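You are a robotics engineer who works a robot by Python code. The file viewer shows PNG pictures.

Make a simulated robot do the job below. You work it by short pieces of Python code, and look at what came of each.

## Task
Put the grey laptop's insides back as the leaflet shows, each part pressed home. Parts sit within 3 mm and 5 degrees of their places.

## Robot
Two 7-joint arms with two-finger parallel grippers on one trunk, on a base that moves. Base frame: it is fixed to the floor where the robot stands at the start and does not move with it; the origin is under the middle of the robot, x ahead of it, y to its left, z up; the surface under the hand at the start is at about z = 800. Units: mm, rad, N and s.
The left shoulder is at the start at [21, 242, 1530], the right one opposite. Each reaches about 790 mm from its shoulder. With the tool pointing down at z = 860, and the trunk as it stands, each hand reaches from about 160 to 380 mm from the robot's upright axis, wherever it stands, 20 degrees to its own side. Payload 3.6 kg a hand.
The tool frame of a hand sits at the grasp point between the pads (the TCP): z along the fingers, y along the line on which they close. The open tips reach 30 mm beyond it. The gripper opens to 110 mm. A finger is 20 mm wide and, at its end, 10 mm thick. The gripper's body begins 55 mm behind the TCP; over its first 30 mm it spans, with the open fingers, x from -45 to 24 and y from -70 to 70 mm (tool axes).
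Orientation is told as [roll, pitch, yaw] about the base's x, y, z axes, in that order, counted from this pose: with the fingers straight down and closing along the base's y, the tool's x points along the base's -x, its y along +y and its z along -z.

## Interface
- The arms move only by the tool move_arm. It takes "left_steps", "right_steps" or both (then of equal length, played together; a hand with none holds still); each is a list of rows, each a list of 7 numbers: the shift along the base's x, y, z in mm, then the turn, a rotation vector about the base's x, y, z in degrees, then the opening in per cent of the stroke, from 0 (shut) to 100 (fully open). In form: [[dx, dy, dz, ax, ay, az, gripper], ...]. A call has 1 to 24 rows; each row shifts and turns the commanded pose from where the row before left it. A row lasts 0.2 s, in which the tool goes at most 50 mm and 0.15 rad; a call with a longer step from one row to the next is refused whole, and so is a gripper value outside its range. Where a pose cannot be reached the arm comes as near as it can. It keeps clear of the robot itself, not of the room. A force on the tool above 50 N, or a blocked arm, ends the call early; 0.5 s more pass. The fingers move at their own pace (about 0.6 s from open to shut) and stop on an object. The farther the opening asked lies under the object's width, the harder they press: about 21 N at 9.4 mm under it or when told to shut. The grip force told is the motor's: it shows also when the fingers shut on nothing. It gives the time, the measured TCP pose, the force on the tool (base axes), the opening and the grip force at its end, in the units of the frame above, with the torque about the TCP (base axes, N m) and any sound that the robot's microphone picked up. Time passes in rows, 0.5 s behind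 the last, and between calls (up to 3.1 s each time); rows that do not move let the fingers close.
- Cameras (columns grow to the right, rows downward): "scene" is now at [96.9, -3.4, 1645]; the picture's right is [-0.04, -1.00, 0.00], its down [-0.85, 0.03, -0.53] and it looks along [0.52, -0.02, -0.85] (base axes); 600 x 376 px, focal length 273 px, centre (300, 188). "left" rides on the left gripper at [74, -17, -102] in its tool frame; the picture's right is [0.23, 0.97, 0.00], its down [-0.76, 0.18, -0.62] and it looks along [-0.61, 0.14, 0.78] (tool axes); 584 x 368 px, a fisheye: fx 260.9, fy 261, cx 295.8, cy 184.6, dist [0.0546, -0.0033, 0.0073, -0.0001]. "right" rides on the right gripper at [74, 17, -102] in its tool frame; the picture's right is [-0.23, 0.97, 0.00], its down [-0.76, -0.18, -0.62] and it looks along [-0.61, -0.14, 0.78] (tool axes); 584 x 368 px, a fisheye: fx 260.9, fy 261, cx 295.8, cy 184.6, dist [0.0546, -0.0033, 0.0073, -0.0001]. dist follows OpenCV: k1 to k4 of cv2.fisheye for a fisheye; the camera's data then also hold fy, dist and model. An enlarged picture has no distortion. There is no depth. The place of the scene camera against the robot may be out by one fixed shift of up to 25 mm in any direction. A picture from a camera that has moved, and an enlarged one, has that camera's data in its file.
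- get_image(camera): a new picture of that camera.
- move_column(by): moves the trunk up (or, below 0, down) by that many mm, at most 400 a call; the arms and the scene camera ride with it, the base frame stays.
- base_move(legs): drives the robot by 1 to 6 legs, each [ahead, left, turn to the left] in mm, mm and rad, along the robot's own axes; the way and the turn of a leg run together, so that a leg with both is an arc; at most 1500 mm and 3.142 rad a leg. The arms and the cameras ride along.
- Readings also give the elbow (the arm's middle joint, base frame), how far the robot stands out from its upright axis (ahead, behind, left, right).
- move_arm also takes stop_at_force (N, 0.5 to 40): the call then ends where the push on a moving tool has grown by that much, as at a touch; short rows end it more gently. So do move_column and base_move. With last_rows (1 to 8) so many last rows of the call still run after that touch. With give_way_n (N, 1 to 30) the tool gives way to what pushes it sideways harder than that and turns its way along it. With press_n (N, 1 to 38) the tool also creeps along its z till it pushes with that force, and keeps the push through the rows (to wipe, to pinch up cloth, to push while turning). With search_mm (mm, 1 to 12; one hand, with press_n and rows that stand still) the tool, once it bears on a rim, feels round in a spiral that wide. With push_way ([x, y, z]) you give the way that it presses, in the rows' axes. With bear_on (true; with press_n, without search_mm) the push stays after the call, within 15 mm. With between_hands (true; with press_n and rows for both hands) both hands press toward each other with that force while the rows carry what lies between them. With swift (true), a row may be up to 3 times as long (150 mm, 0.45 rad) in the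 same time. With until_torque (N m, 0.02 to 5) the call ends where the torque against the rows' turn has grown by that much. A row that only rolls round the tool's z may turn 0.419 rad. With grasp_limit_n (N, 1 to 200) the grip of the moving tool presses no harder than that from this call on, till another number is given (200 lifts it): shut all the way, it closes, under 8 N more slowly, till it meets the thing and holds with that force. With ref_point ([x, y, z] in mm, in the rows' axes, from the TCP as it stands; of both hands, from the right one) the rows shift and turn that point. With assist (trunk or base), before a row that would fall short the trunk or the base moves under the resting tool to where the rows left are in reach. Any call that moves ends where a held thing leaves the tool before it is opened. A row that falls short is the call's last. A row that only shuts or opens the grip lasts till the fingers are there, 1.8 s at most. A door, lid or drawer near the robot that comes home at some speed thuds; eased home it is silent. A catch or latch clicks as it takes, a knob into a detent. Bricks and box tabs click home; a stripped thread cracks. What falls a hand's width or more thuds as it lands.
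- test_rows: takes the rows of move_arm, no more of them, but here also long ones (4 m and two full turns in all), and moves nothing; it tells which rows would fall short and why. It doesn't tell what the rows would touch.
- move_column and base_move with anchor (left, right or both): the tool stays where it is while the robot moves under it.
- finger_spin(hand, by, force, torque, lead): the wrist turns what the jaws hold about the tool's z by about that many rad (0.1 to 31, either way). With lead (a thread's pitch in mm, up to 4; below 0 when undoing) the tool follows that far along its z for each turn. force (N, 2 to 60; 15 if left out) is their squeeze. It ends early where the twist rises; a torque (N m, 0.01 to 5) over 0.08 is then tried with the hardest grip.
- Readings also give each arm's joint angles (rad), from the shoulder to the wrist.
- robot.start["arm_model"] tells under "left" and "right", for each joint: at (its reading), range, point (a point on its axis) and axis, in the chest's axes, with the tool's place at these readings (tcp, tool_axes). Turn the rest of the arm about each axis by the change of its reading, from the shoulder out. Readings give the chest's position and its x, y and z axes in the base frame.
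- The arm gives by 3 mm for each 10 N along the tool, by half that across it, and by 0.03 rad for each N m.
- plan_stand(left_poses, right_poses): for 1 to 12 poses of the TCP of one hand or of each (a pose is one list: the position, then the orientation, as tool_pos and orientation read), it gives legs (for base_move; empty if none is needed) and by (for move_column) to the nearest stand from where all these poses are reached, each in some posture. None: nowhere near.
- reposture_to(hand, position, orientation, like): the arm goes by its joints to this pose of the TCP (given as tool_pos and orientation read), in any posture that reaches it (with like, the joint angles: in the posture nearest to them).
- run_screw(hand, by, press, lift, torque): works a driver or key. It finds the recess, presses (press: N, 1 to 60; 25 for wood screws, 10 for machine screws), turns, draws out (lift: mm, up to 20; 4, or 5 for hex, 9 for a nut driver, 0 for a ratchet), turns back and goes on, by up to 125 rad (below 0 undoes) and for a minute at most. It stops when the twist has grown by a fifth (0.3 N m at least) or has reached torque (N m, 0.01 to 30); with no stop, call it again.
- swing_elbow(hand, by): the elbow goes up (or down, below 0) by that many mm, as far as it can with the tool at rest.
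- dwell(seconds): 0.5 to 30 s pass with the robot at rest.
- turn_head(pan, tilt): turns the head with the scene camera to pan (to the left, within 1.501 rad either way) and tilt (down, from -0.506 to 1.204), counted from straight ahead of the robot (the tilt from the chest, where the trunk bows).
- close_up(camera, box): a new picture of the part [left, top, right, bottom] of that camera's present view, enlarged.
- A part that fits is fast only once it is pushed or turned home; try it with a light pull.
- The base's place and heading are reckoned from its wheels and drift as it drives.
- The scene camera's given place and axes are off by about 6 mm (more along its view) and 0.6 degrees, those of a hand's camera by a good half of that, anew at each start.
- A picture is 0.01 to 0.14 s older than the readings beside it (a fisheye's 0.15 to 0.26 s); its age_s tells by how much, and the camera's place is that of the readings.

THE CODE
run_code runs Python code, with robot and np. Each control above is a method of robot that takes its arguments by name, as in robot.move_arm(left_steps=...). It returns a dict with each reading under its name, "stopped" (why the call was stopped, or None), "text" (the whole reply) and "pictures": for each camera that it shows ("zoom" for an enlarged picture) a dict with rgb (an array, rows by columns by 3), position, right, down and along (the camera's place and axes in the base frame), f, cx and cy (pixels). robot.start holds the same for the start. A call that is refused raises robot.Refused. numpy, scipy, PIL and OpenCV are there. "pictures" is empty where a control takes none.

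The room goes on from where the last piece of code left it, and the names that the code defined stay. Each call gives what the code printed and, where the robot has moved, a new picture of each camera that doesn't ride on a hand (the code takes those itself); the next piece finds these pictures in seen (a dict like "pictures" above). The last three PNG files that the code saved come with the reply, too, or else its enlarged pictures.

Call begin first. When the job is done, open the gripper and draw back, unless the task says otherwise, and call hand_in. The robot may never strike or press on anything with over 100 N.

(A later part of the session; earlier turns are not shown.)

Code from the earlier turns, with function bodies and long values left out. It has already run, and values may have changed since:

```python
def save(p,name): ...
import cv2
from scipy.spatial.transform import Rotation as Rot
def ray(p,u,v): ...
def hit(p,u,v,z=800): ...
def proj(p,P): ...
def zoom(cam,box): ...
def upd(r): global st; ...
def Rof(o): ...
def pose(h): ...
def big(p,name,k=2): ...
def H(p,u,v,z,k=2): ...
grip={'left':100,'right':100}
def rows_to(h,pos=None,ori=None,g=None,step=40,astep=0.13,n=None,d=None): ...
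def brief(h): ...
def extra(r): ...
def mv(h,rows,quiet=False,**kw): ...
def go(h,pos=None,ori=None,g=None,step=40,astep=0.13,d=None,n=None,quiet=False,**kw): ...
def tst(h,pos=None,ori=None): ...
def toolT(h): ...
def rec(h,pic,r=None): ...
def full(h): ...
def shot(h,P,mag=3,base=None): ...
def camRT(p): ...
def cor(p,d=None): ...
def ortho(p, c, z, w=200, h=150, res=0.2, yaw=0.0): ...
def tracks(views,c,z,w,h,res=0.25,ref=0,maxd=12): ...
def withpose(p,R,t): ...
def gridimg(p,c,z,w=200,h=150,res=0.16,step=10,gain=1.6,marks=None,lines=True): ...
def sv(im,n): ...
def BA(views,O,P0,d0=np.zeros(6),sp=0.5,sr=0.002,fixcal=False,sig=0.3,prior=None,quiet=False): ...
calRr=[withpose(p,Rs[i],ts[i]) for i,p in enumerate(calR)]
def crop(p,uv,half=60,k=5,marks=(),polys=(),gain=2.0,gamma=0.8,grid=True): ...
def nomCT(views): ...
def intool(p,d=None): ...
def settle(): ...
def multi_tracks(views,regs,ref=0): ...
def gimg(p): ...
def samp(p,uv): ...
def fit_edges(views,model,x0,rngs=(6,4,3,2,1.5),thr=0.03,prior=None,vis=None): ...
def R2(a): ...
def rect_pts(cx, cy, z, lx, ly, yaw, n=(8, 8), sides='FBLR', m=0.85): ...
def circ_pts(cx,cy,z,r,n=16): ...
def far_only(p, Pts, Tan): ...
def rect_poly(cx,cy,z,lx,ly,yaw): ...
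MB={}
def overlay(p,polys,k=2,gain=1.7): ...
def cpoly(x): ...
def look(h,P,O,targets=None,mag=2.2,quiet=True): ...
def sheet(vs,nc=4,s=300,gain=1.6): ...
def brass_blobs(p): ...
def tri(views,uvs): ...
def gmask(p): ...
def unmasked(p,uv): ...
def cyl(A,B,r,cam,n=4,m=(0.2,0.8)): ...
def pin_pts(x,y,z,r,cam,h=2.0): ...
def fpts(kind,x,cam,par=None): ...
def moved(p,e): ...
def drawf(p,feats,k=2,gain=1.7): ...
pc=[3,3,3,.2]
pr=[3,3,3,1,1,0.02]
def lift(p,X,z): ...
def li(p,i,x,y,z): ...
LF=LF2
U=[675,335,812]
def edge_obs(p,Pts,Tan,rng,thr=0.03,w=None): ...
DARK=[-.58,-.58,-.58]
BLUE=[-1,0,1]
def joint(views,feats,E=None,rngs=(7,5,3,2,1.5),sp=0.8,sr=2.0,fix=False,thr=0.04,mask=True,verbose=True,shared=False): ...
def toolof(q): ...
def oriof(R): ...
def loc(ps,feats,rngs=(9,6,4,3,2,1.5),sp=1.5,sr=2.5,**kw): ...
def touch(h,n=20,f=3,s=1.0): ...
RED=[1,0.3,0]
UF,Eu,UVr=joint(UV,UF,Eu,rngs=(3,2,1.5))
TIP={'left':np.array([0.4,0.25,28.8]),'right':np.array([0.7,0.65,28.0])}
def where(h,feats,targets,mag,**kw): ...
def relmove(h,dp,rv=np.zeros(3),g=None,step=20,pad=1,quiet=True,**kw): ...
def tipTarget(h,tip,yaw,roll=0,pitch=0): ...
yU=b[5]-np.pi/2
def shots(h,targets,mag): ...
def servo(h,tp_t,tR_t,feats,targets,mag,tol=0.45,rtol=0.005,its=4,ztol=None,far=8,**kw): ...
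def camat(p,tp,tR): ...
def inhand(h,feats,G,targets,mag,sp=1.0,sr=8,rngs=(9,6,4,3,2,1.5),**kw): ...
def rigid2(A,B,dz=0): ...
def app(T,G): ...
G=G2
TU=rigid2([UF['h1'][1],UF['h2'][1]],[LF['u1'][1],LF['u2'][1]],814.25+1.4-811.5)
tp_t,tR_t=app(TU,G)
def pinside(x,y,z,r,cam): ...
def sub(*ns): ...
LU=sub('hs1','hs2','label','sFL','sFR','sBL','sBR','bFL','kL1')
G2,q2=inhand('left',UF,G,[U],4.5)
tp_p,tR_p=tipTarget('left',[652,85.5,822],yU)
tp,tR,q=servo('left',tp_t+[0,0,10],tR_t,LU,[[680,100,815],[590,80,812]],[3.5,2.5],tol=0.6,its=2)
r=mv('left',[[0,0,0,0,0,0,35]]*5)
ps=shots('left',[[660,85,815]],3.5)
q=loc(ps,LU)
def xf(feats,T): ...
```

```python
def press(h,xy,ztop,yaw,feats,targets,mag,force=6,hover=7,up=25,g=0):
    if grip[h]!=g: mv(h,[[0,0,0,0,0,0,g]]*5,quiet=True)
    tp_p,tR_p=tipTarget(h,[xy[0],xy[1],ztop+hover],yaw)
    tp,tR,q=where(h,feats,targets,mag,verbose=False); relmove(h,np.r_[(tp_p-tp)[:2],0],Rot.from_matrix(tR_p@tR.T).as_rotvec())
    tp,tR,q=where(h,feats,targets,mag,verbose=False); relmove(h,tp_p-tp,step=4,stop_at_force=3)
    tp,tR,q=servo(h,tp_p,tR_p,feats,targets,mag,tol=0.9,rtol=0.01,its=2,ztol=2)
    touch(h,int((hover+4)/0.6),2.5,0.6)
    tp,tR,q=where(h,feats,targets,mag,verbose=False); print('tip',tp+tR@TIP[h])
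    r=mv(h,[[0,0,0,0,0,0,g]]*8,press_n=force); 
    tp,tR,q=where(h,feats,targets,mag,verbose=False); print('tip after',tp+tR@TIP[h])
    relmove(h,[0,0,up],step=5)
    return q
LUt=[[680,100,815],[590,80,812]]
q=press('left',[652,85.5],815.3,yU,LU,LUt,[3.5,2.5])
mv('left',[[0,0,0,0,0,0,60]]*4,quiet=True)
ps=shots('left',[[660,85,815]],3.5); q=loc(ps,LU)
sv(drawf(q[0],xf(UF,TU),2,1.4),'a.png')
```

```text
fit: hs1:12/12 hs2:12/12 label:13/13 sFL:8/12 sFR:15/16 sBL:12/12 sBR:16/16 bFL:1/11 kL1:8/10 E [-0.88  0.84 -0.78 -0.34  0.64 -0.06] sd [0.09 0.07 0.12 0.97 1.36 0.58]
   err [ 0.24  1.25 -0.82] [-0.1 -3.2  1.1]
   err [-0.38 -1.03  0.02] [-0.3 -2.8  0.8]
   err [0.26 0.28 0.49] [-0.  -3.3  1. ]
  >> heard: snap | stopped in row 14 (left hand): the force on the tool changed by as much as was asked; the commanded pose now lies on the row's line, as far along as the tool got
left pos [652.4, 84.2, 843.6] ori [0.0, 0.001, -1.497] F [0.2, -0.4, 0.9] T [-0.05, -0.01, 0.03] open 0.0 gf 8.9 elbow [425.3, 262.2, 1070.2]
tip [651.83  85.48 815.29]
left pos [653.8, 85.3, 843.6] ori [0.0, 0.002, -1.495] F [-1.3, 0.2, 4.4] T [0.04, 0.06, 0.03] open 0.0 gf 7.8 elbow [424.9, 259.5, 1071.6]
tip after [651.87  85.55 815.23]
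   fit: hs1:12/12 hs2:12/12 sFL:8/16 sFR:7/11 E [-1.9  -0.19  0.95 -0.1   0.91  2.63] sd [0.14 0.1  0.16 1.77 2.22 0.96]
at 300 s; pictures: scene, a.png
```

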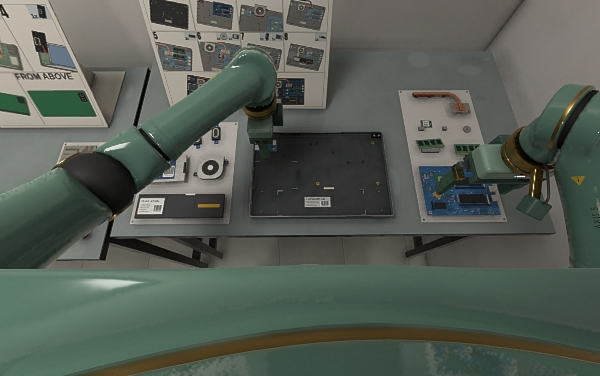

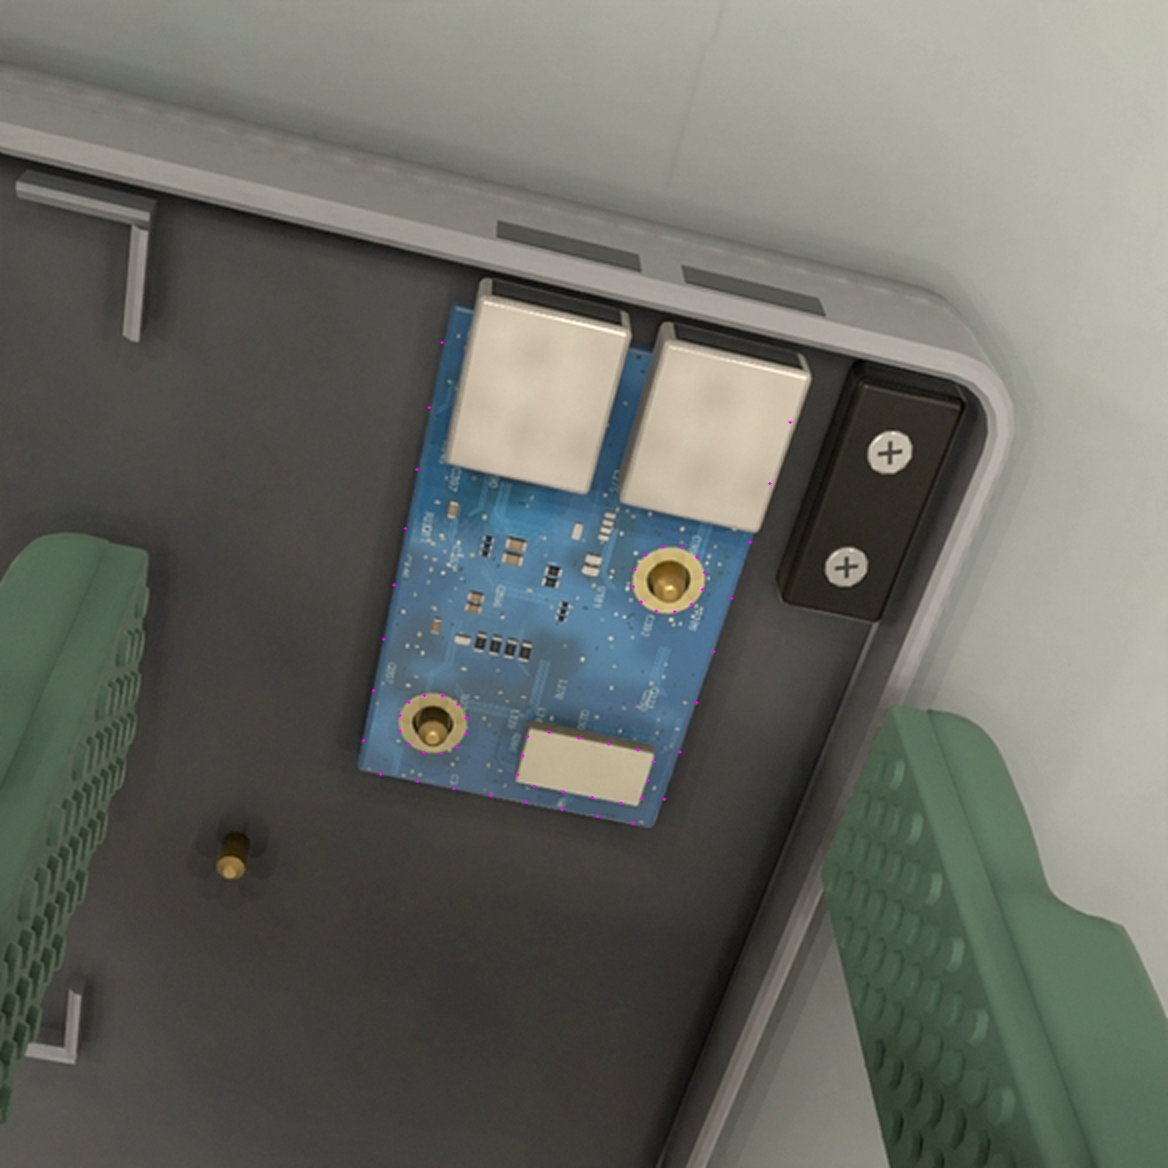

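```python
relmove('left',[0,0,40]); go('left',[560,250,940],[0,0,-0.7],g=100,quiet=True)
def geomask(p):
    h=p.get('h') or p.get('hand'); c=intool(p); m=np.zeros(p['rgb'].shape[:2],np.uint8); o=(p.get('open') or 0)/2; off=TIP[h]-[0,0,30]
    boxes=[]
    for s in (-1,1):
        boxes.append([[x,s*(o+y),z] for x in (-10,10) for y,z in ((0,30),(10,30),(0,15),(11,15))])
        boxes.append([[x,s*(o+y),z] for x in (-11,11) for y,z in ((0,15),(16,15),(0,-50),(21,-50))])
    boxes.append([[x,y,z] for x in (-45,17) for y in (-70,70) for z in (-52,-70)])
    for b in boxes:
        uv=np.clip(proj(c,np.array(b,float)+off),-4000,4000); cv2.fillConvexPoly(m,cv2.convexHull(uv.round().astype(np.int32)),1)
    return cv2.dilate(m,np.ones((7,7),np.uint8))
def gmask(p):
    if 'gm2' not in p: p['gm2']=geomask(p) if p.get('model')!='fisheye' and (p.get('h') or p.get('hand')) else np.zeros(p['rgb'].shape[:2],np.uint8)
    return p['gm2']
MF={n:['c',list(x)+[3.65],[3,3,3,.1],None,RED] for n,x in dict(h1=(507.3,-307.7,812.4),h2=(518.1,-451.4,812.4),h3=(629.8,-442.8,812.4)).items()}
for n in ('pad1','pad2','wpad'): MF[n]=['r',MB[n],pr,dict(n=(4,8)),DARK]
MF['die']=['r',MB['die'],pr,dict(n=(3,3),m=0.7),RED]
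for n in ('coin','so1','so2'): MF[n]=['c',MB[n],pc,None,RED]
MF['board']=['r',[567.5,-380.8,812.4,126,170,0.0765],pr,dict(n=(12,16)),BLUE]
MF,_,_=joint(calRr,MF,rngs=(3,2,1.5),sp=0.01,sr=0.01)
TM=rigid2([MF[n][1] for n in ('h1','h2','h3')],[LF[n][1] for n in ('m1','m2','m3')],815.5-812.4)
yM=0.0765+np.pi/2
gM=np.r_[(MB['bar1'][:2]+MB['bar2'][:2])/2+R2(0.0765)@[0,21.5],813.2]; print(gM)
tp_t,tR_t=tipTarget('right',gM+[0,0,12],yM)
go('right',tp_t+[0,0,50],[0,0,yM],g=50); go('right',tp_t,step=10)
MT=[[560,-420,812],[540,-340,812]]
tp,tR,q=servo('right',tp_t,tR_t,MF,MT,[2.2,2.2],tol=0.6)
im=drawf(q[0],MF,2,1.6); im[cv2.resize(gmask(q[0]),None,fx=2,fy=2)>0,0]=120; sv(im,'a.png')
```

```text
h1 [507.772, -307.245, 812.53, 3.67] 15 inl 1.00 med 0.08
h2 [518.778, -450.875, 812.484, 3.685] 15 inl 1.00 med 0.06
h3 [630.607, -442.317, 812.502, 3.696] 15 inl 1.00 med 0.10
pad1 [592.739, -407.156, 812.951, 22.438, 60.22, 0.075] 15 inl 0.99 med 0.11
pad2 [548.865, -410.574, 812.883, 22.29, 60.445, 0.077] 15 inl 0.95 med 0.15
wpad [525.807, -332.509, 813.122, 16.248, 27.514, 0.077] 15 inl 0.98 med 0.15
die [594.776, -341.68, 814.189, 12.205, 14.192, 0.077] 14 inl 1.00 med 0.05
coin [553.696, -329.722, 813.62, 8.947] 15 inl 1.00 med 0.17
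so1 [604.183, -319.842, 814.154, 3.416] 13 inl 0.99 med 0.13
so2 [585.419, -363.472, 814.201, 3.419] 15 inl 0.99 med 0.11
board [569.626, -380.73, 811.886, 125.956, 170.178, 0.077] 15 inl 0.98 med 0.14
   rigid turn -0.0008 resid [0.03 0.09 0.12]
[ 552.67 -388.62  813.2 ]
right pos [551.8, -387.9, 903.8] ori [0.001, -0.002, 1.643] F [-0.4, -0.1, -0.8] T [-0.01, -0.04, -0.02] open 55.3 gf 0.0 elbow [269.4, -409.3, 1022.7]
right pos [553.5, -387.2, 853.2] ori [0.003, -0.003, 1.643] F [-0.3, -0.1, 0.2] T [0.01, 0.02, 0.03] open 55.3 gf 0.2 elbow [270.1, -345.0, 1002.6]
   fit: h2:12/12 h3:12/12 pad1:38/40 pad2:42/44 wpad:40/40 die:6/6 coin:24/24 board:32/33 so2:3/3 E [-0.29 -0.95 -0.66  0.14  0.12  0.04] sd [0.07 0.06 0.08 1.29 1.49 0.46]
   err [ 0.49 -1.28 -0.26] [-2.3 -3.2  5.3]
   err [ 0.44 -0.25  0.05] [-2.9  5.  -3.6]
at 309 s; pictures: scene, a.png
```

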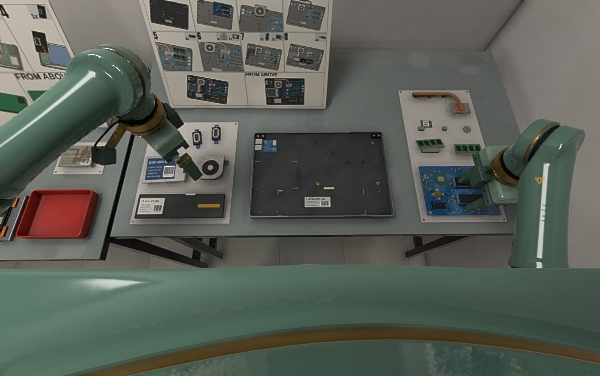

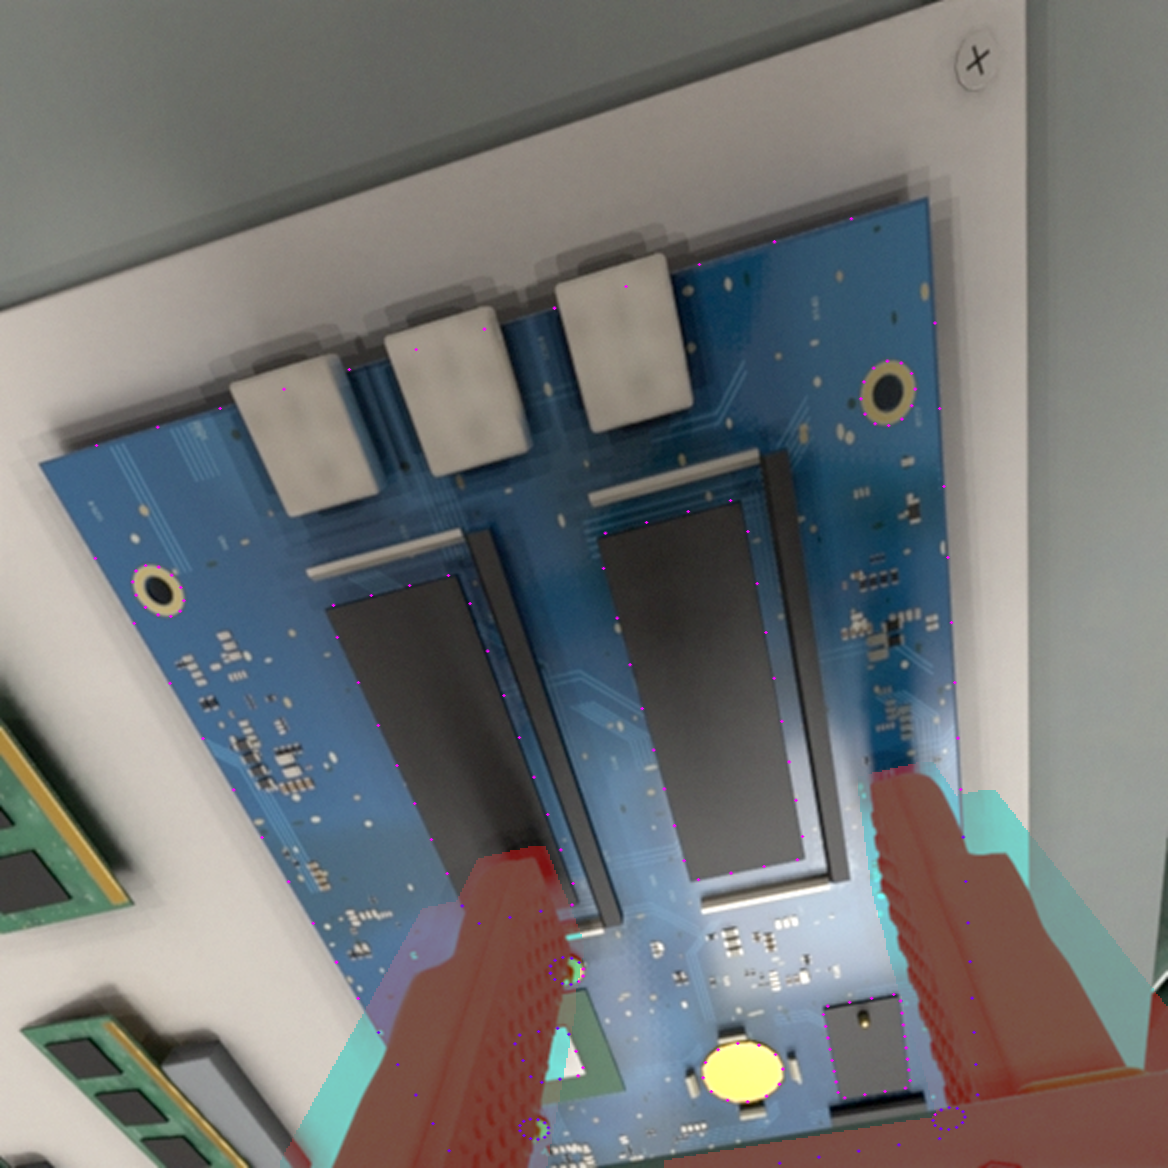

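```python
tp_g,tR_g=tipTarget('right',gM,yM)
relmove('right',tp_g+[0,0,4]-tp,step=2,stop_at_force=2.5)
tp,tR,q=servo('right',tp_g+[0,0,4],tR_g,MF,MT,[2.2,2.2],tol=0.7,rtol=0.007,its=2)
touch('right',14,2,0.4)
tp,tR,q=where('right',MF,MT,[2.2,2.2]); print('tip',tp+tR@TIP['right']-gM,oriof(tR))
ps=shots('right',[gM],4.5); sv(drawf(ps[0],{},2,2.0),'a.png')
```

```text
fit: h2:12/12 h3:12/12 pad1:32/32 pad2:38/42 wpad:40/40 die:6/6 coin:24/24 board:28/30 E [-0.86  0.09 -0.38  0.27  0.69  0.91] sd [0.06 0.06 0.08 1.23 1.46 0.46]
   err [ 0.68 -0.05 -0.17] [-2.9  4.8 -3.4]
  >> stopped in row 14 (right hand): the force on the tool changed by as much as was asked; the commanded pose now lies on the row's line, as far along as the tool got
right pos [553.2, -389.8, 841.8] ori [-0.006, -0.002, 1.649] F [-0.8, -0.1, 1.5] T [-0.04, -0.01, 0.01] open 55.2 gf 0.0 elbow [271.0, -328.2, 1000.2]
   fit: h2:12/12 h3:12/12 pad1:30/30 pad2:37/41 wpad:36/36 die:9/9 coin:24/24 so2:7/7 board:28/29 E [ 0.37  1.75 -0.15  0.95  1.36 -0.1 ] sd [0.06 0.05 0.08 1.19 1.45 0.46]
tip [0.21 0.17 0.23] [-0.01 -0.    1.65]
at 316 s; pictures: scene, a.png
```

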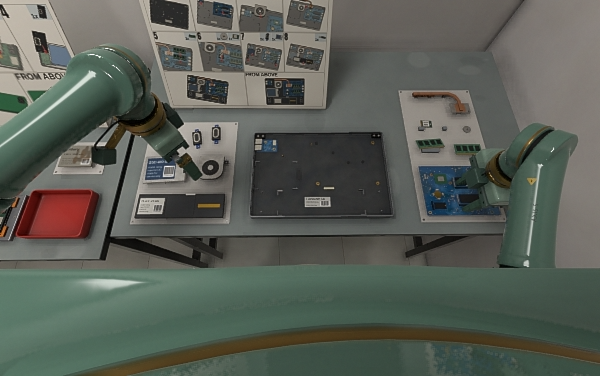

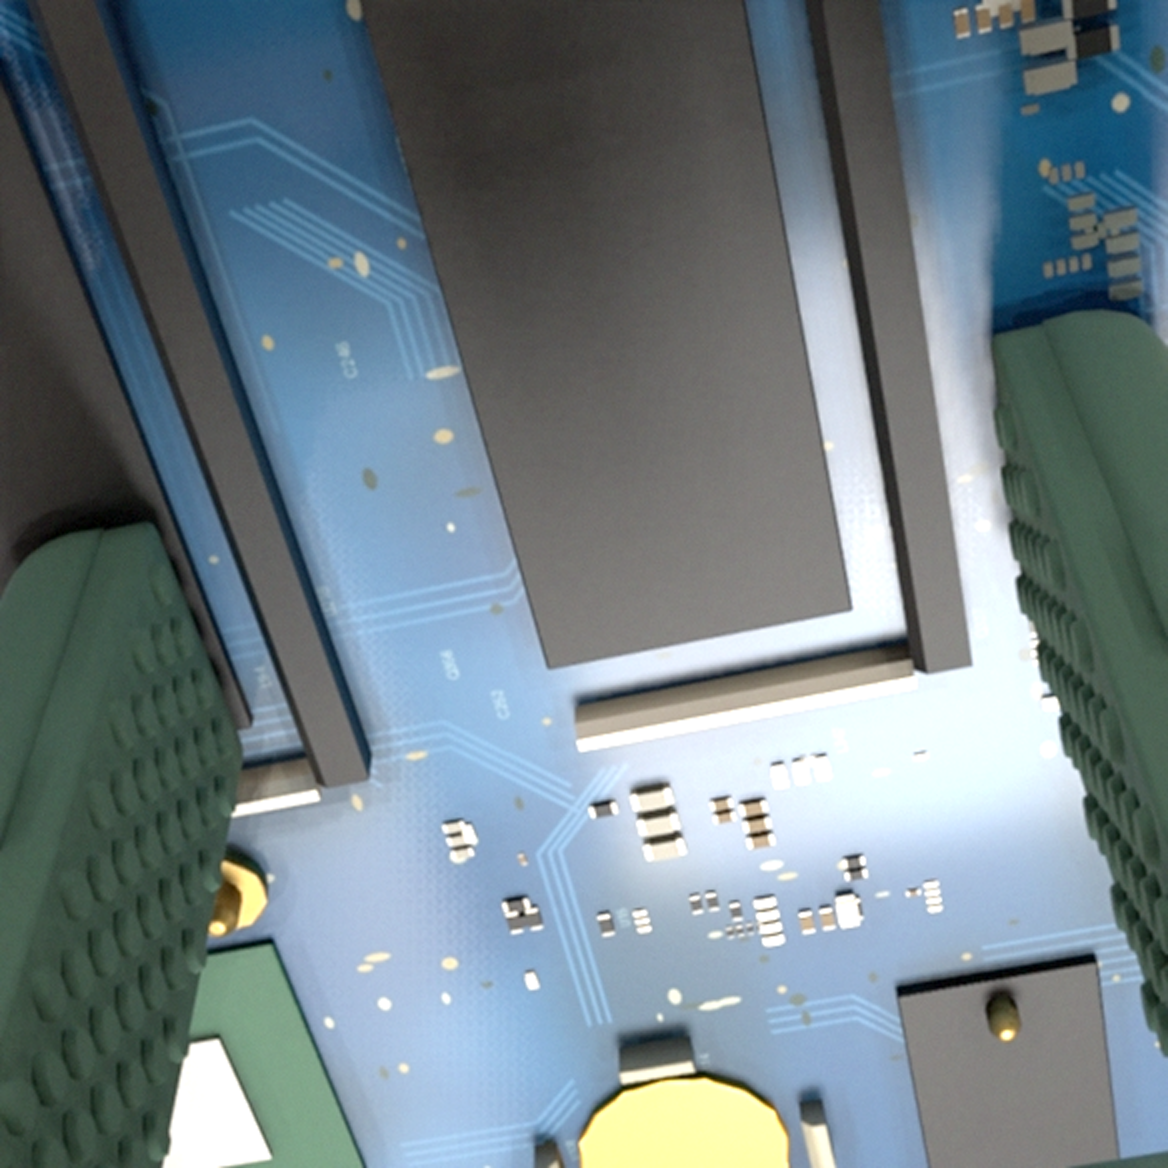

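```python
r=mv('right',[[0,0,0,0,0,0,0]]*8,grasp_limit_n=14)
tp,tR,q=where('right',MF,MT,[2.2,2.2]); print('tip',tp+tR@TIP['right']-gM,oriof(tR)*1000); G=(tp,tR)
r=mv('right',[[0,0,0.5,0,0,0,0]]*8+[[0,0,0,0,0,0,0]]*2)
r=upd(robot.dwell(seconds=2)); print(r.get('right_mean force'),extra(r))
G2,q=inhand('right',MF,G,MT,[2.2,2.2],sr=15); print(G2[0]-G[0],(oriof(G2[1])-oriof(G[1]))*1000)
sv(drawf(q[0],MF,2,1.6),'a.png')
```

```text
right pos [552.9, -389.7, 841.8] ori [-0.006, 0.0, 1.649] F [-1.3, 0.1, 0.4] T [-0.05, 0.02, -0.02] open 47.7 gf 12.8 elbow [271.0, -328.2, 1000.2]
   fit: h2:12/12 h3:12/12 pad1:30/30 pad2:39/42 wpad:20/20 coin:24/24 board:28/29 E [ 0.5   1.74 -0.09  0.84  1.67 -2.43] sd [0.06 0.05 0.08 1.27 1.48 0.52]
tip [0.04 0.15 0.24] [  -6.73   -1.   1647.6 ]
right pos [553.9, -388.4, 844.7] ori [-0.005, 0.001, 1.649] F [-0.1, 0.0, -1.2] T [-0.03, 0.0, -0.04] open 47.7 gf 12.5 elbow [270.7, -326.2, 1001.0]
[0.18, -0.13, -1.26] 
   fit: h2:12/12 h3:12/12 pad1:30/30 pad2:37/41 wpad:20/20 coin:24/24 board:29/30 E [ 0.03  0.02  0.06 -0.5   1.4  -0.24] sd [0.07 0.06 0.08 1.51 1.88 0.54]
[0.03 0.02 0.06] [ 1.43  0.39 -0.24]
at 324 s; pictures: scene, a.png
```

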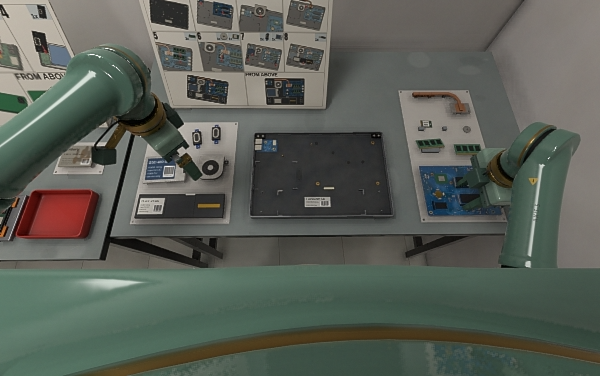

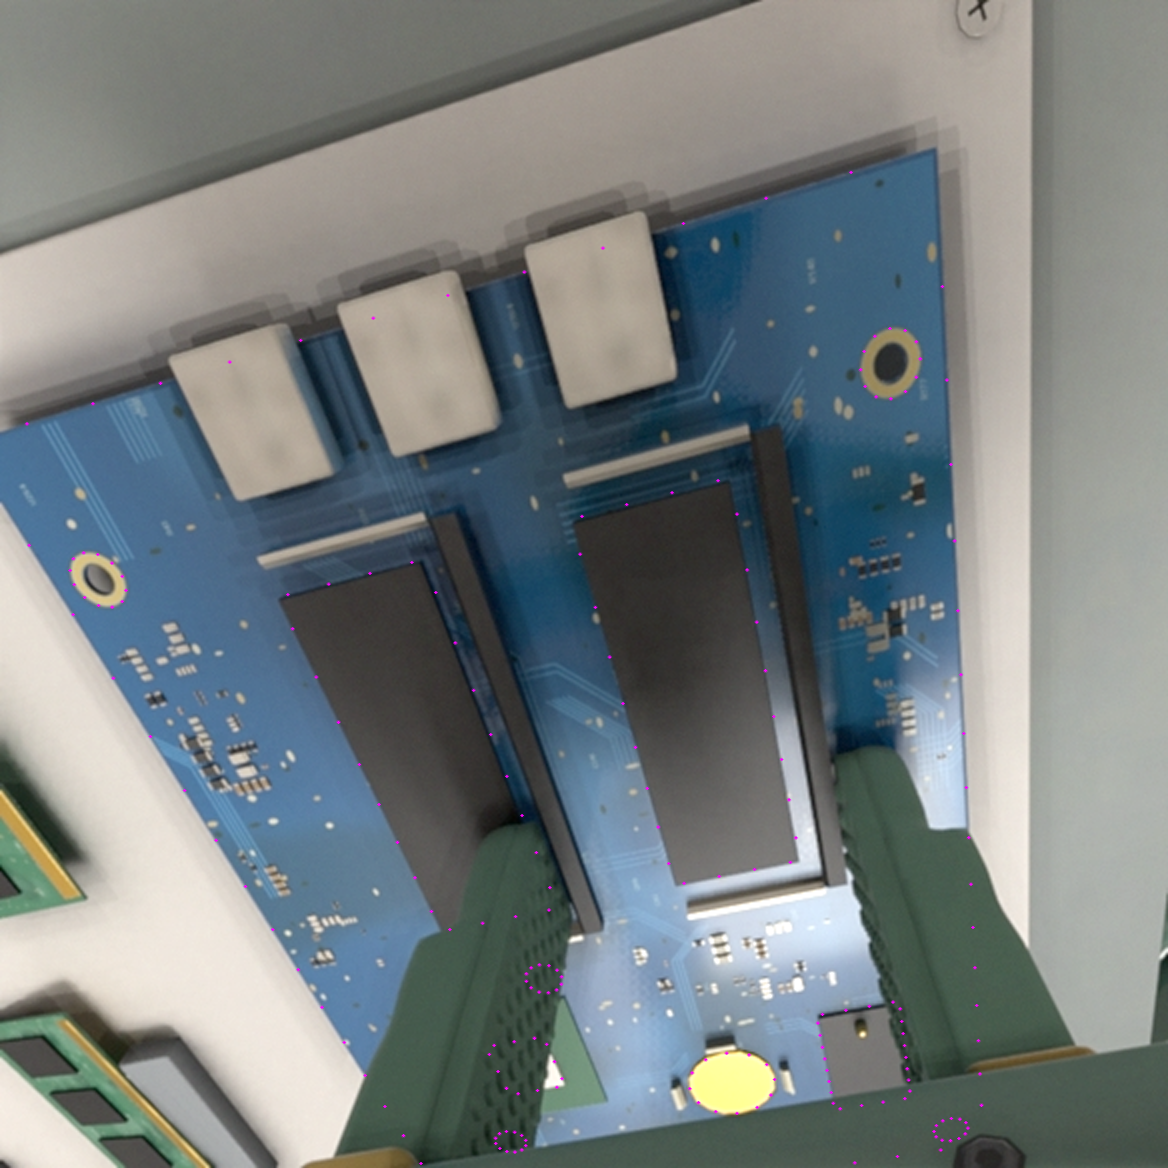

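```python
relmove('right',[0,0,22],step=2,quiet=False)
G2,q=inhand('right',MF,G,MT,[2.2,2.2],sr=15); print(G2[0]-G[0],(oriof(G2[1])-oriof(G[1]))*1000); G=G2
tp_t,tR_t=app(TM,G); print(tp_t,oriof(tR_t))
p0,_=pose('right'); dp=tp_t-p0; dp[2]=0
print(tst('right',p0+dp))
n=22; w=np.sin(np.linspace(0,np.pi,n+2)[1:-1]); w/=w.sum()
r=mv('right',[list(dp*a)+[0,0,0,0] for a in w]+[[0,0,0,0,0,0,0]])
LM=sub('hs3','hs4','kR1','kR2','bFR','bBR','rim','label','wcon'); LMt=[[690,-185,818],[535,-170,815]]
tp,tR,q=where('right',LM,LMt,[3,2.5]); print(tp_t-tp)
sv(drawf(q[0],LM,2,1.6),'a.png');sv(drawf(q[1],LM,2,1.6),'b.png')
```

```text
right pos [554.3, -388.2, 866.4] ori [-0.008, 0.001, 1.648] F [-1.1, -0.2, -1.0] T [0.01, 0.02, 0.01] open 47.7 gf 12.1 elbow [271.4, -344.5, 1002.9]
   fit: h2:12/12 h3:12/12 pad1:30/30 pad2:38/39 wpad:20/20 coin:24/24 board:30/30 E [ 0.03 -0.04  0.13 -0.65  1.66 -0.58] sd [0.07 0.06 0.08 1.54 1.87 0.55]
[ 0.03 -0.04  0.13] [ 1.7   0.52 -0.59]
[ 608.05 -125.42  844.67] [-0.01 -0.    1.65]
every row is in reach
  >> stopped in row 15 (right hand): the held thing left the tool; the commanded pose is now the measured one
right pos [587.4, -223.7, 867.4] ori [-0.005, 0.003, 1.648] F [-0.3, -0.3, -0.1] T [-0.01, 0.0, -0.03] open 23.8 gf 0.1 elbow [307.8, -256.9, 998.2]
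   fit: hs3:12/12 hs4:12/12 rim:9/14 kR2:4/6 bBR:9/11 E [ 0.48 -1.67  1.71 -2.02  3.47 -5.08] sd [0.28 0.14 0.16 2.1  1.78 1.35]
[ 20.65  96.01 -24.46]
at 331 s; pictures: scene, a.png, b.png
```

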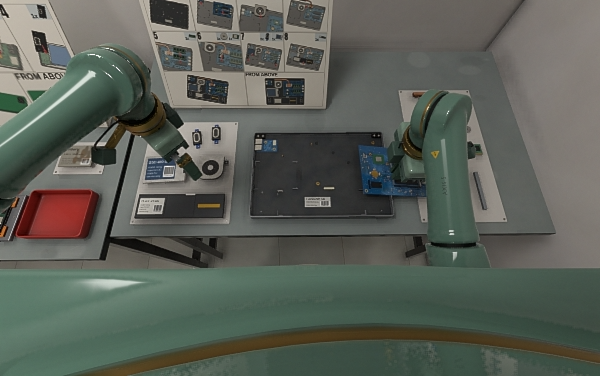

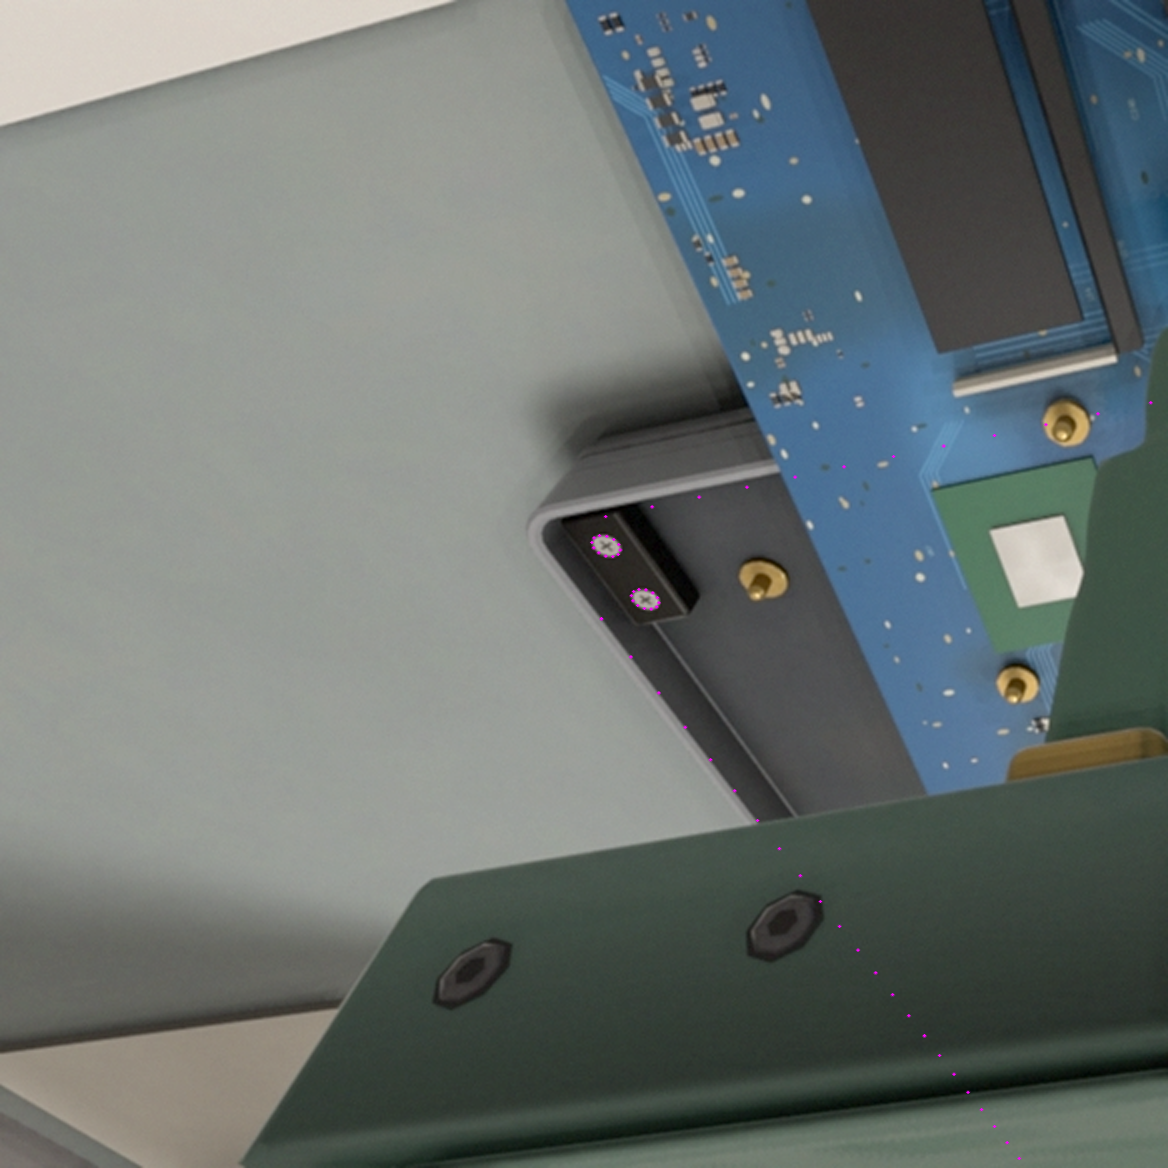

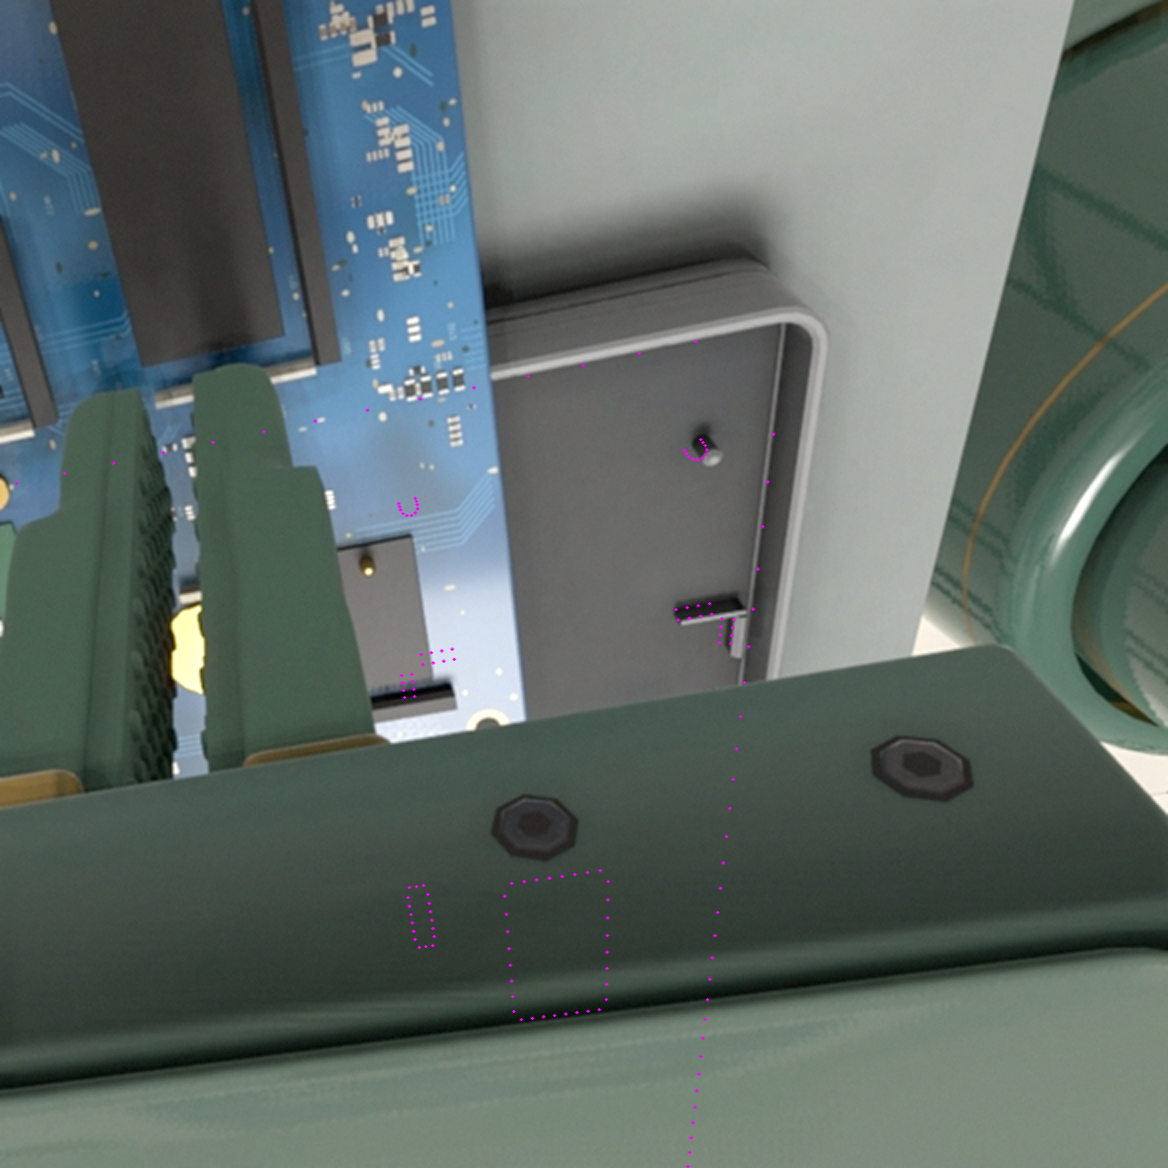

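```python
relmove('right',[0,0,50],g=100,step=10,quiet=False)
dropV=[]
for Pp,Oo in [([590,-240,920],[0,0,1.65]),([590,-240,915],[0,0,0.8]),([590,-245,915],[0,0,0.07]),([640,-210,915],[0,0,0.07]),([560,-270,900],[0,0,0.07])]:
    dropV+=look('right',Pp,Oo,[[590,-235,815]],mag=2.0)
sv(sheet(dropV,3,450,1.5),'a.png')
go('right',[500,-400,950],[0,0,0.07])
big(zoom('scene',[330,110,500,235]),'b.png')
```

```text
right pos [587.3, -220.4, 916.4] ori [-0.005, 0.004, 1.648] F [-0.2, 0.8, 0.0] T [0.0, 0.01, 0.05] open 109.7 gf 0.1 elbow [329.1, -303.7, 1004.6]
right pos [500.5, -397.6, 948.3] ori [0.009, -0.006, 0.063] F [0.0, 0.9, 0.3] T [-0.02, 0.0, 0.03] open 109.7 gf 0.0 elbow [233.3, -399.8, 1024.2]
at 343 s; pictures: scene, a.png, b.png
```

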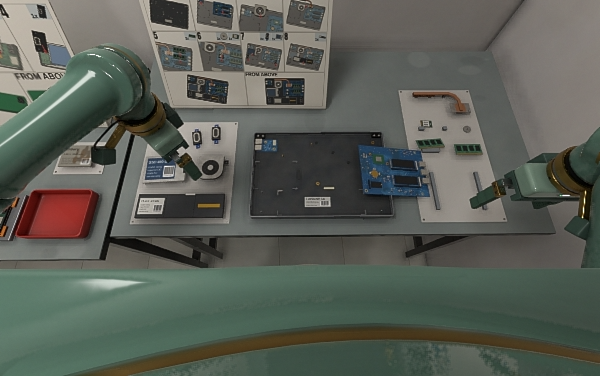

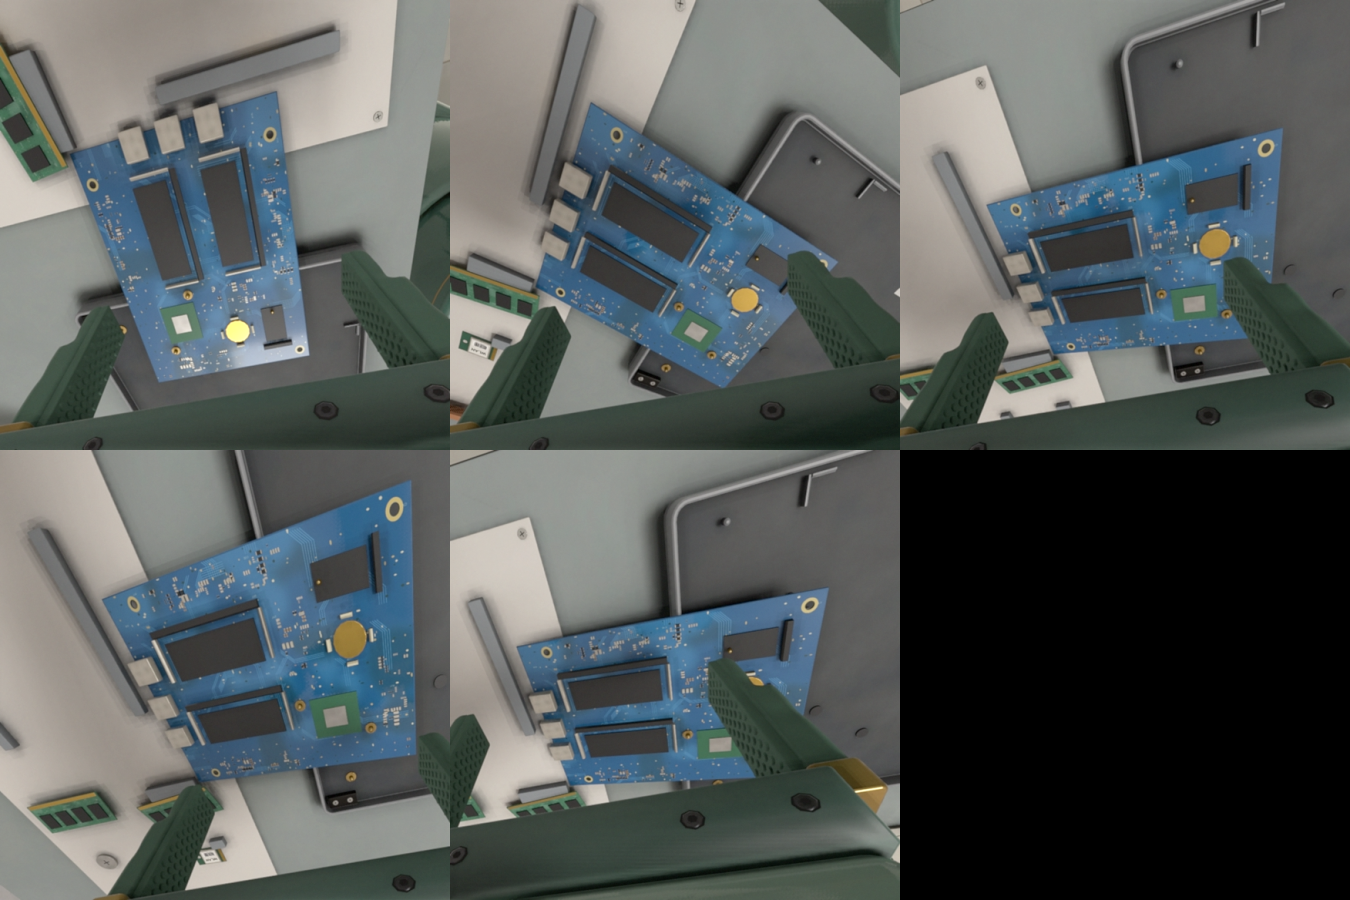

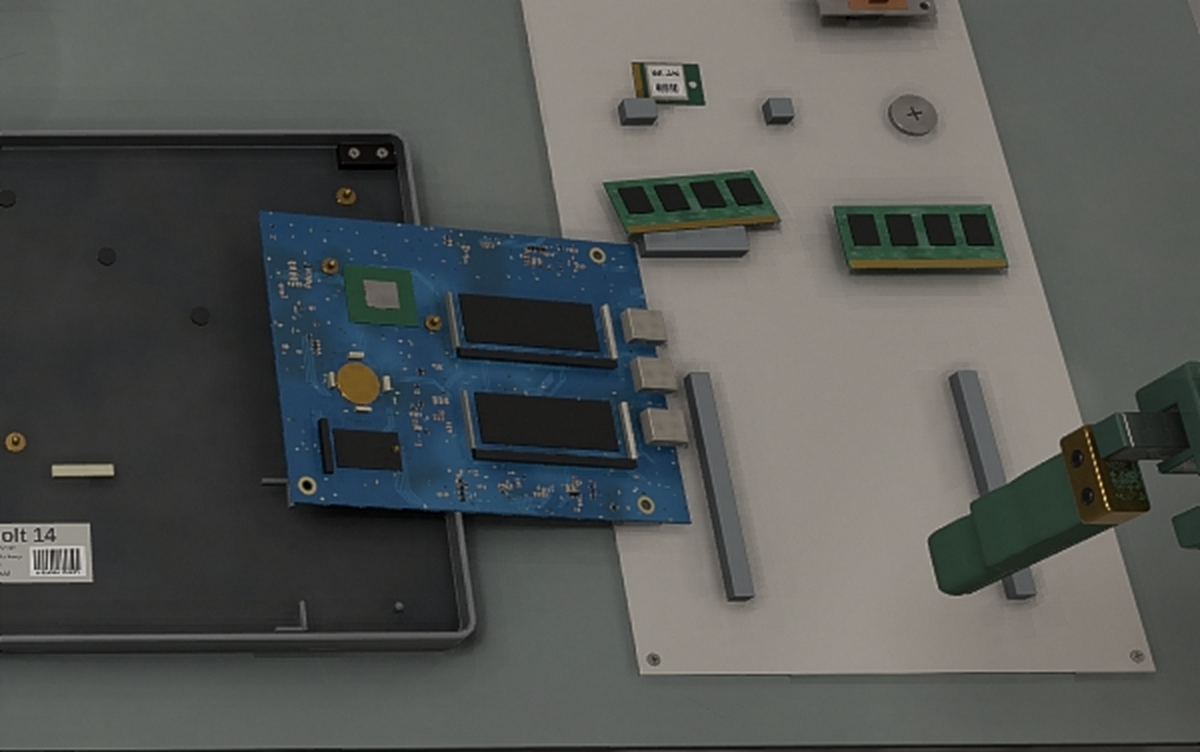

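```python
DV=[cor(p) for p in dropV]; k=584/450
cl=dict(h2=[(269,135),(116,210),(135,155)],h3=[(93,185),(159,344),(215,322)],h1=[(300,350),(366,148),(393,59)])
Wp={n:tri([DV[0],DV[2],DV[3]],np.array(c)*k) for n,c in cl.items()}; print(Wp)
def kabsch(A,B):
    A,B=np.array(A),np.array(B); R=Rot.align_vectors(B-B.mean(0),A-A.mean(0))[0].as_matrix(); return R,B.mean(0)-R@A.mean(0)
def inv(T): return T[0].T,-T[0].T@T[1]
def comp(A,B): return A[0]@B[0],A[0]@B[1]+A[1]
def viewin(p,T):
    # the view p, told in the frame that T maps to p's frame
    Ti=inv(T); R,t=camRT(p); q=withpose(p,Ti[0]@R,Ti[0]@t+Ti[1]); q['tp']=Ti[0]@p['tp']+Ti[1]; return q
def fitT(views,feats,T,c,rngs=(9,6,4,3,2,1.5),sp=3,sr=20):
    # pose of a part from views with known poses
    vs=[viewin(p,T) for p in views]
    for v in vs: v['tp']=np.array(c,float)
    _,E,q=joint(vs,feats,rngs=rngs,sp=sp,sr=sr,fix=True,shared=True)
    R1,t1=camRT(views[0]);R2_,t2=camRT(q[0]); return comp((R1,t1),inv((R2_,t2)))
TD=kabsch([MF[n][1][:3] for n in cl],[Wp[n][0] for n in cl])
Ts=[]
for p in DV:
    T=fitT([p],MF,TD,gM); Ts.append(T); print((T[0]@gM+T[1]).round(2),Rot.from_matrix(T[0]).as_euler('xyz')*1000)
LMx=sub('hs3','hs4','kR2','bBR','rim','m3')
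for p in dropV: loc([p],LMx,sp=3,sr=4)
```

```text
{'h2': (array([ 555.14, -295.77,  809.66]), array([1.37, 1.58, 1.25])), 'h3': (array([ 662.67, -289.06,  813.19]), array([7.34, 9.43, 5.02])), 'h1': (array([ 542.37, -156.87,  839.29]), array([1.18, 4.02, 3.85]))}
   fit: h1:12/12 h2:12/12 h3:12/12 pad1:24/24 pad2:24/24 wpad:20/20 die:12/12 coin:12/12 so1:11/12 so2:12/12 board:37/48 E [ -1.43  -1.1    3.49  10.44 -24.63 -11.2 ] sd [0.05 0.07 0.17 3.04 3.33 0.7 ]
[ 588.42 -234.32  820.61] [201.01   3.85  10.12]
   fit: h2:12/12 h3:12/12 pad1:24/24 pad2:24/24 wpad:17/17 die:12/12 coin:12/12 so1:12/12 so2:12/12 board:39/46 E [ -0.56   0.42   3.18  10.15 -28.96 -13.02] sd [0.06 0.08 0.18 2.82 2.61 0.91]
[ 587.55 -235.88  820.61] [201.32   7.71  12.79]
   fit: h1:12/12 h2:12/12 h3:12/12 pad1:24/24 pad2:24/24 wpad:19/24 die:12/12 coin:12/12 so1:5/5 so2:12/12 board:38/45 E [ -0.52  -0.89   2.94  10.58 -33.39 -13.66] sd [0.06 0.06 0.15 2.71 2.08 0.9 ]
[ 587.49 -234.64  821.1 ] [200.92  11.92  14.32]
   fit: h1:12/12 h2:12/12 h3:12/12 pad1:24/24 pad2:24/24 wpad:20/22 die:12/12 coin:12/12 so1:12/12 so2:12/12 board:44/51 E [ -1.02   0.72   3.03  16.63 -30.66 -11.11] sd [0.04 0.05 0.12 1.77 2.21 0.54]
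[ 588.01 -236.22  820.69] [194.86   9.82  11.19]
   fit: h1:12/12 h2:12/12 h3:12/12 pad1:24/24 pad2:24/24 wpad:18/19 die:8/8 so2:12/12 board:30/36 E [ -0.58  -1.3    3.66  10.89 -30.32 -12.75] sd [0.08 0.08 0.14 2.84 1.85 1.2 ]
[ 587.55 -234.1   820.49] [200.59   9.11  12.8 ]
   fit: bBR:0/3 rim:14/17 E [ 1.41  1.7  -1.17  0.27  0.99 -1.67] sd [0.76 0.34 0.6  3.88 3.57 2.75]
   fit: hs3:12/12 hs4:12/12 kR2:7/9 bBR:12/16 rim:9/10 m3:11/12 E [ 1.3   1.    0.23  0.15 -0.53 -1.31] sd [0.45 0.38 0.36 3.72 2.93 1.55]
   fit: hs3:12/12 hs4:12/12 kR2:7/8 bBR:13/15 rim:12/17 m3:12/12 E [  0.82   0.72   0.5   -0.99   1.5  -10.25] sd [0.36 0.35 0.38 3.55 2.67 1.  ]
   fit: hs3:12/12 hs4:12/12 rim:12/16 m3:12/12 E [ 1.05  1.48  0.01  0.52 -0.33 -2.19] sd [0.94 0.35 1.32 3.61 3.92 1.11]
   fit: kR2:6/8 bBR:8/12 rim:7/8 m3:5/7 E [ 1.73  0.72  1.48 -0.35 -0.72  3.7 ] sd [0.36 0.31 0.61 3.72 2.66 1.76]
at 343 s; pictures: none, as the robot has not moved
```

```python
TD=(Rot.from_matrix([T[0] for T in Ts]).mean().as_matrix(),None); TD=(TD[0],np.mean([T[0]@gM+T[1] for T in Ts],0)-TD[0]@gM)
ex=np.r_[R2(0.0765)@[1,0],0]; ey=np.r_[R2(0.0765)@[0,1],0]
nf=np.r_[MB['bar2'][:2],812.5]-2*ex+24.5*ey
span=(np.r_[MF['board'][1][:2],0]+63*ex-nf)@ex; print('span',span)
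tilt=0.03
gM2=nf+ex*span/2+[0,0,-tilt*span/2]
RG=Rot.from_rotvec(ey*tilt).as_matrix()@Rof([0,0,yM])
Gt=(gM2-RG@TIP['right'],RG)     # wanted tool pose in the board's frame
up=np.array([0,0,1.])
Wp_,WR=app(TD,(Gt[0]+up*16,RG)); print(Wp_,oriof(WR))
print(tst('right',Wp_+[0,0,50],oriof(WR)))
go('right',Wp_+[0,-8,60],oriof(WR),g=100); go('right',Wp_,oriof(WR),step=8,stop_at_force=3)
def where2(h,feats,T,targets,mag,rngs=(9,6,4,3,2,1.5),sp=2,sr=6,**kw):
    # tool pose in the frame of a part that lies at T
    ps=shots(h,[T[0]@np.array(t,float)+T[1] for t in targets],mag); vs=[viewin(cor(p),T) for p in ps]
    for v in vs[1:]:
        for k in ('position','right','down','along','tp'): v[k]=vs[0][k]
    _,E,q=joint(vs,feats,rngs=rngs,sp=sp,sr=sr,fix=True,shared=True,**kw); tp,tR=toolof(q[0]); return tp,tR,q
def servo2(h,tp_t,tR_t,feats,T,targets,mag,tol=0.5,rtol=0.006,its=3,ztol=None,far=8,**kw):
    for k in range(its+1):
        tp,tR,q=where2(h,feats,T,targets,mag,verbose=(k==0),**kw)
        dp=tp_t-tp; rv=Rot.from_matrix(tR_t@tR.T).as_rotvec(); print('   err',dp.round(2),(rv*1000).round(1))
        if (np.linalg.norm(dp[:2])<tol and abs(dp[2])<(ztol or 2*tol) and np.abs(rv).max()<rtol) or k==its: break
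        if np.linalg.norm(dp)>far: print('too far, stop'); break
        relmove(h,T[0]@dp*(1 if np.linalg.norm(dp)>1.5 else 0.7),T[0]@(rv*(np.abs(rv)>rtol*0.5)),pad=1)
    return tp,tR,q
tp,tR,q=servo2('right',Gt[0]+up*12,RG,MF,TD,MT,[2.0,2.2])
sv(drawf(q[0],MF,2,1.6),'a.png')
```

```text
span 104.51389520037507
[ 617.56 -237.1   862.51] [ 0.02 -0.2   1.66]
every row is in reach
right pos [614.8, -249.8, 919.9] ori [0.022, -0.196, 1.663] F [0.1, -0.4, 0.0] T [0.01, -0.04, 0.0] open 109.7 gf 0.0 elbow [352.9, -351.7, 1022.6]
right pos [618.7, -235.1, 865.3] ori [0.025, -0.196, 1.659] F [0.2, 0.4, 0.2] T [-0.01, 0.01, 0.0] open 109.7 gf 0.1 elbow [339.7, -288.2, 1005.5]
   fit: h1:24/24 h2:12/12 h3:12/12 pad1:44/45 pad2:39/39 wpad:40/40 die:24/24 coin:24/24 so1:20/21 so2:22/24 board:28/49 E [ 0.67  0.49 -0.95  7.72 -1.54  1.83] sd [0.08 0.07 0.07 1.18 1.51 0.45]
   err [-0.24 -2.94 -6.01] [-3.5  3.6 -1.6]
   err [-0.03 -0.05 -0.25] [-4.6  4.2 -1.4]
at 351 s; pictures: scene, a.png
```

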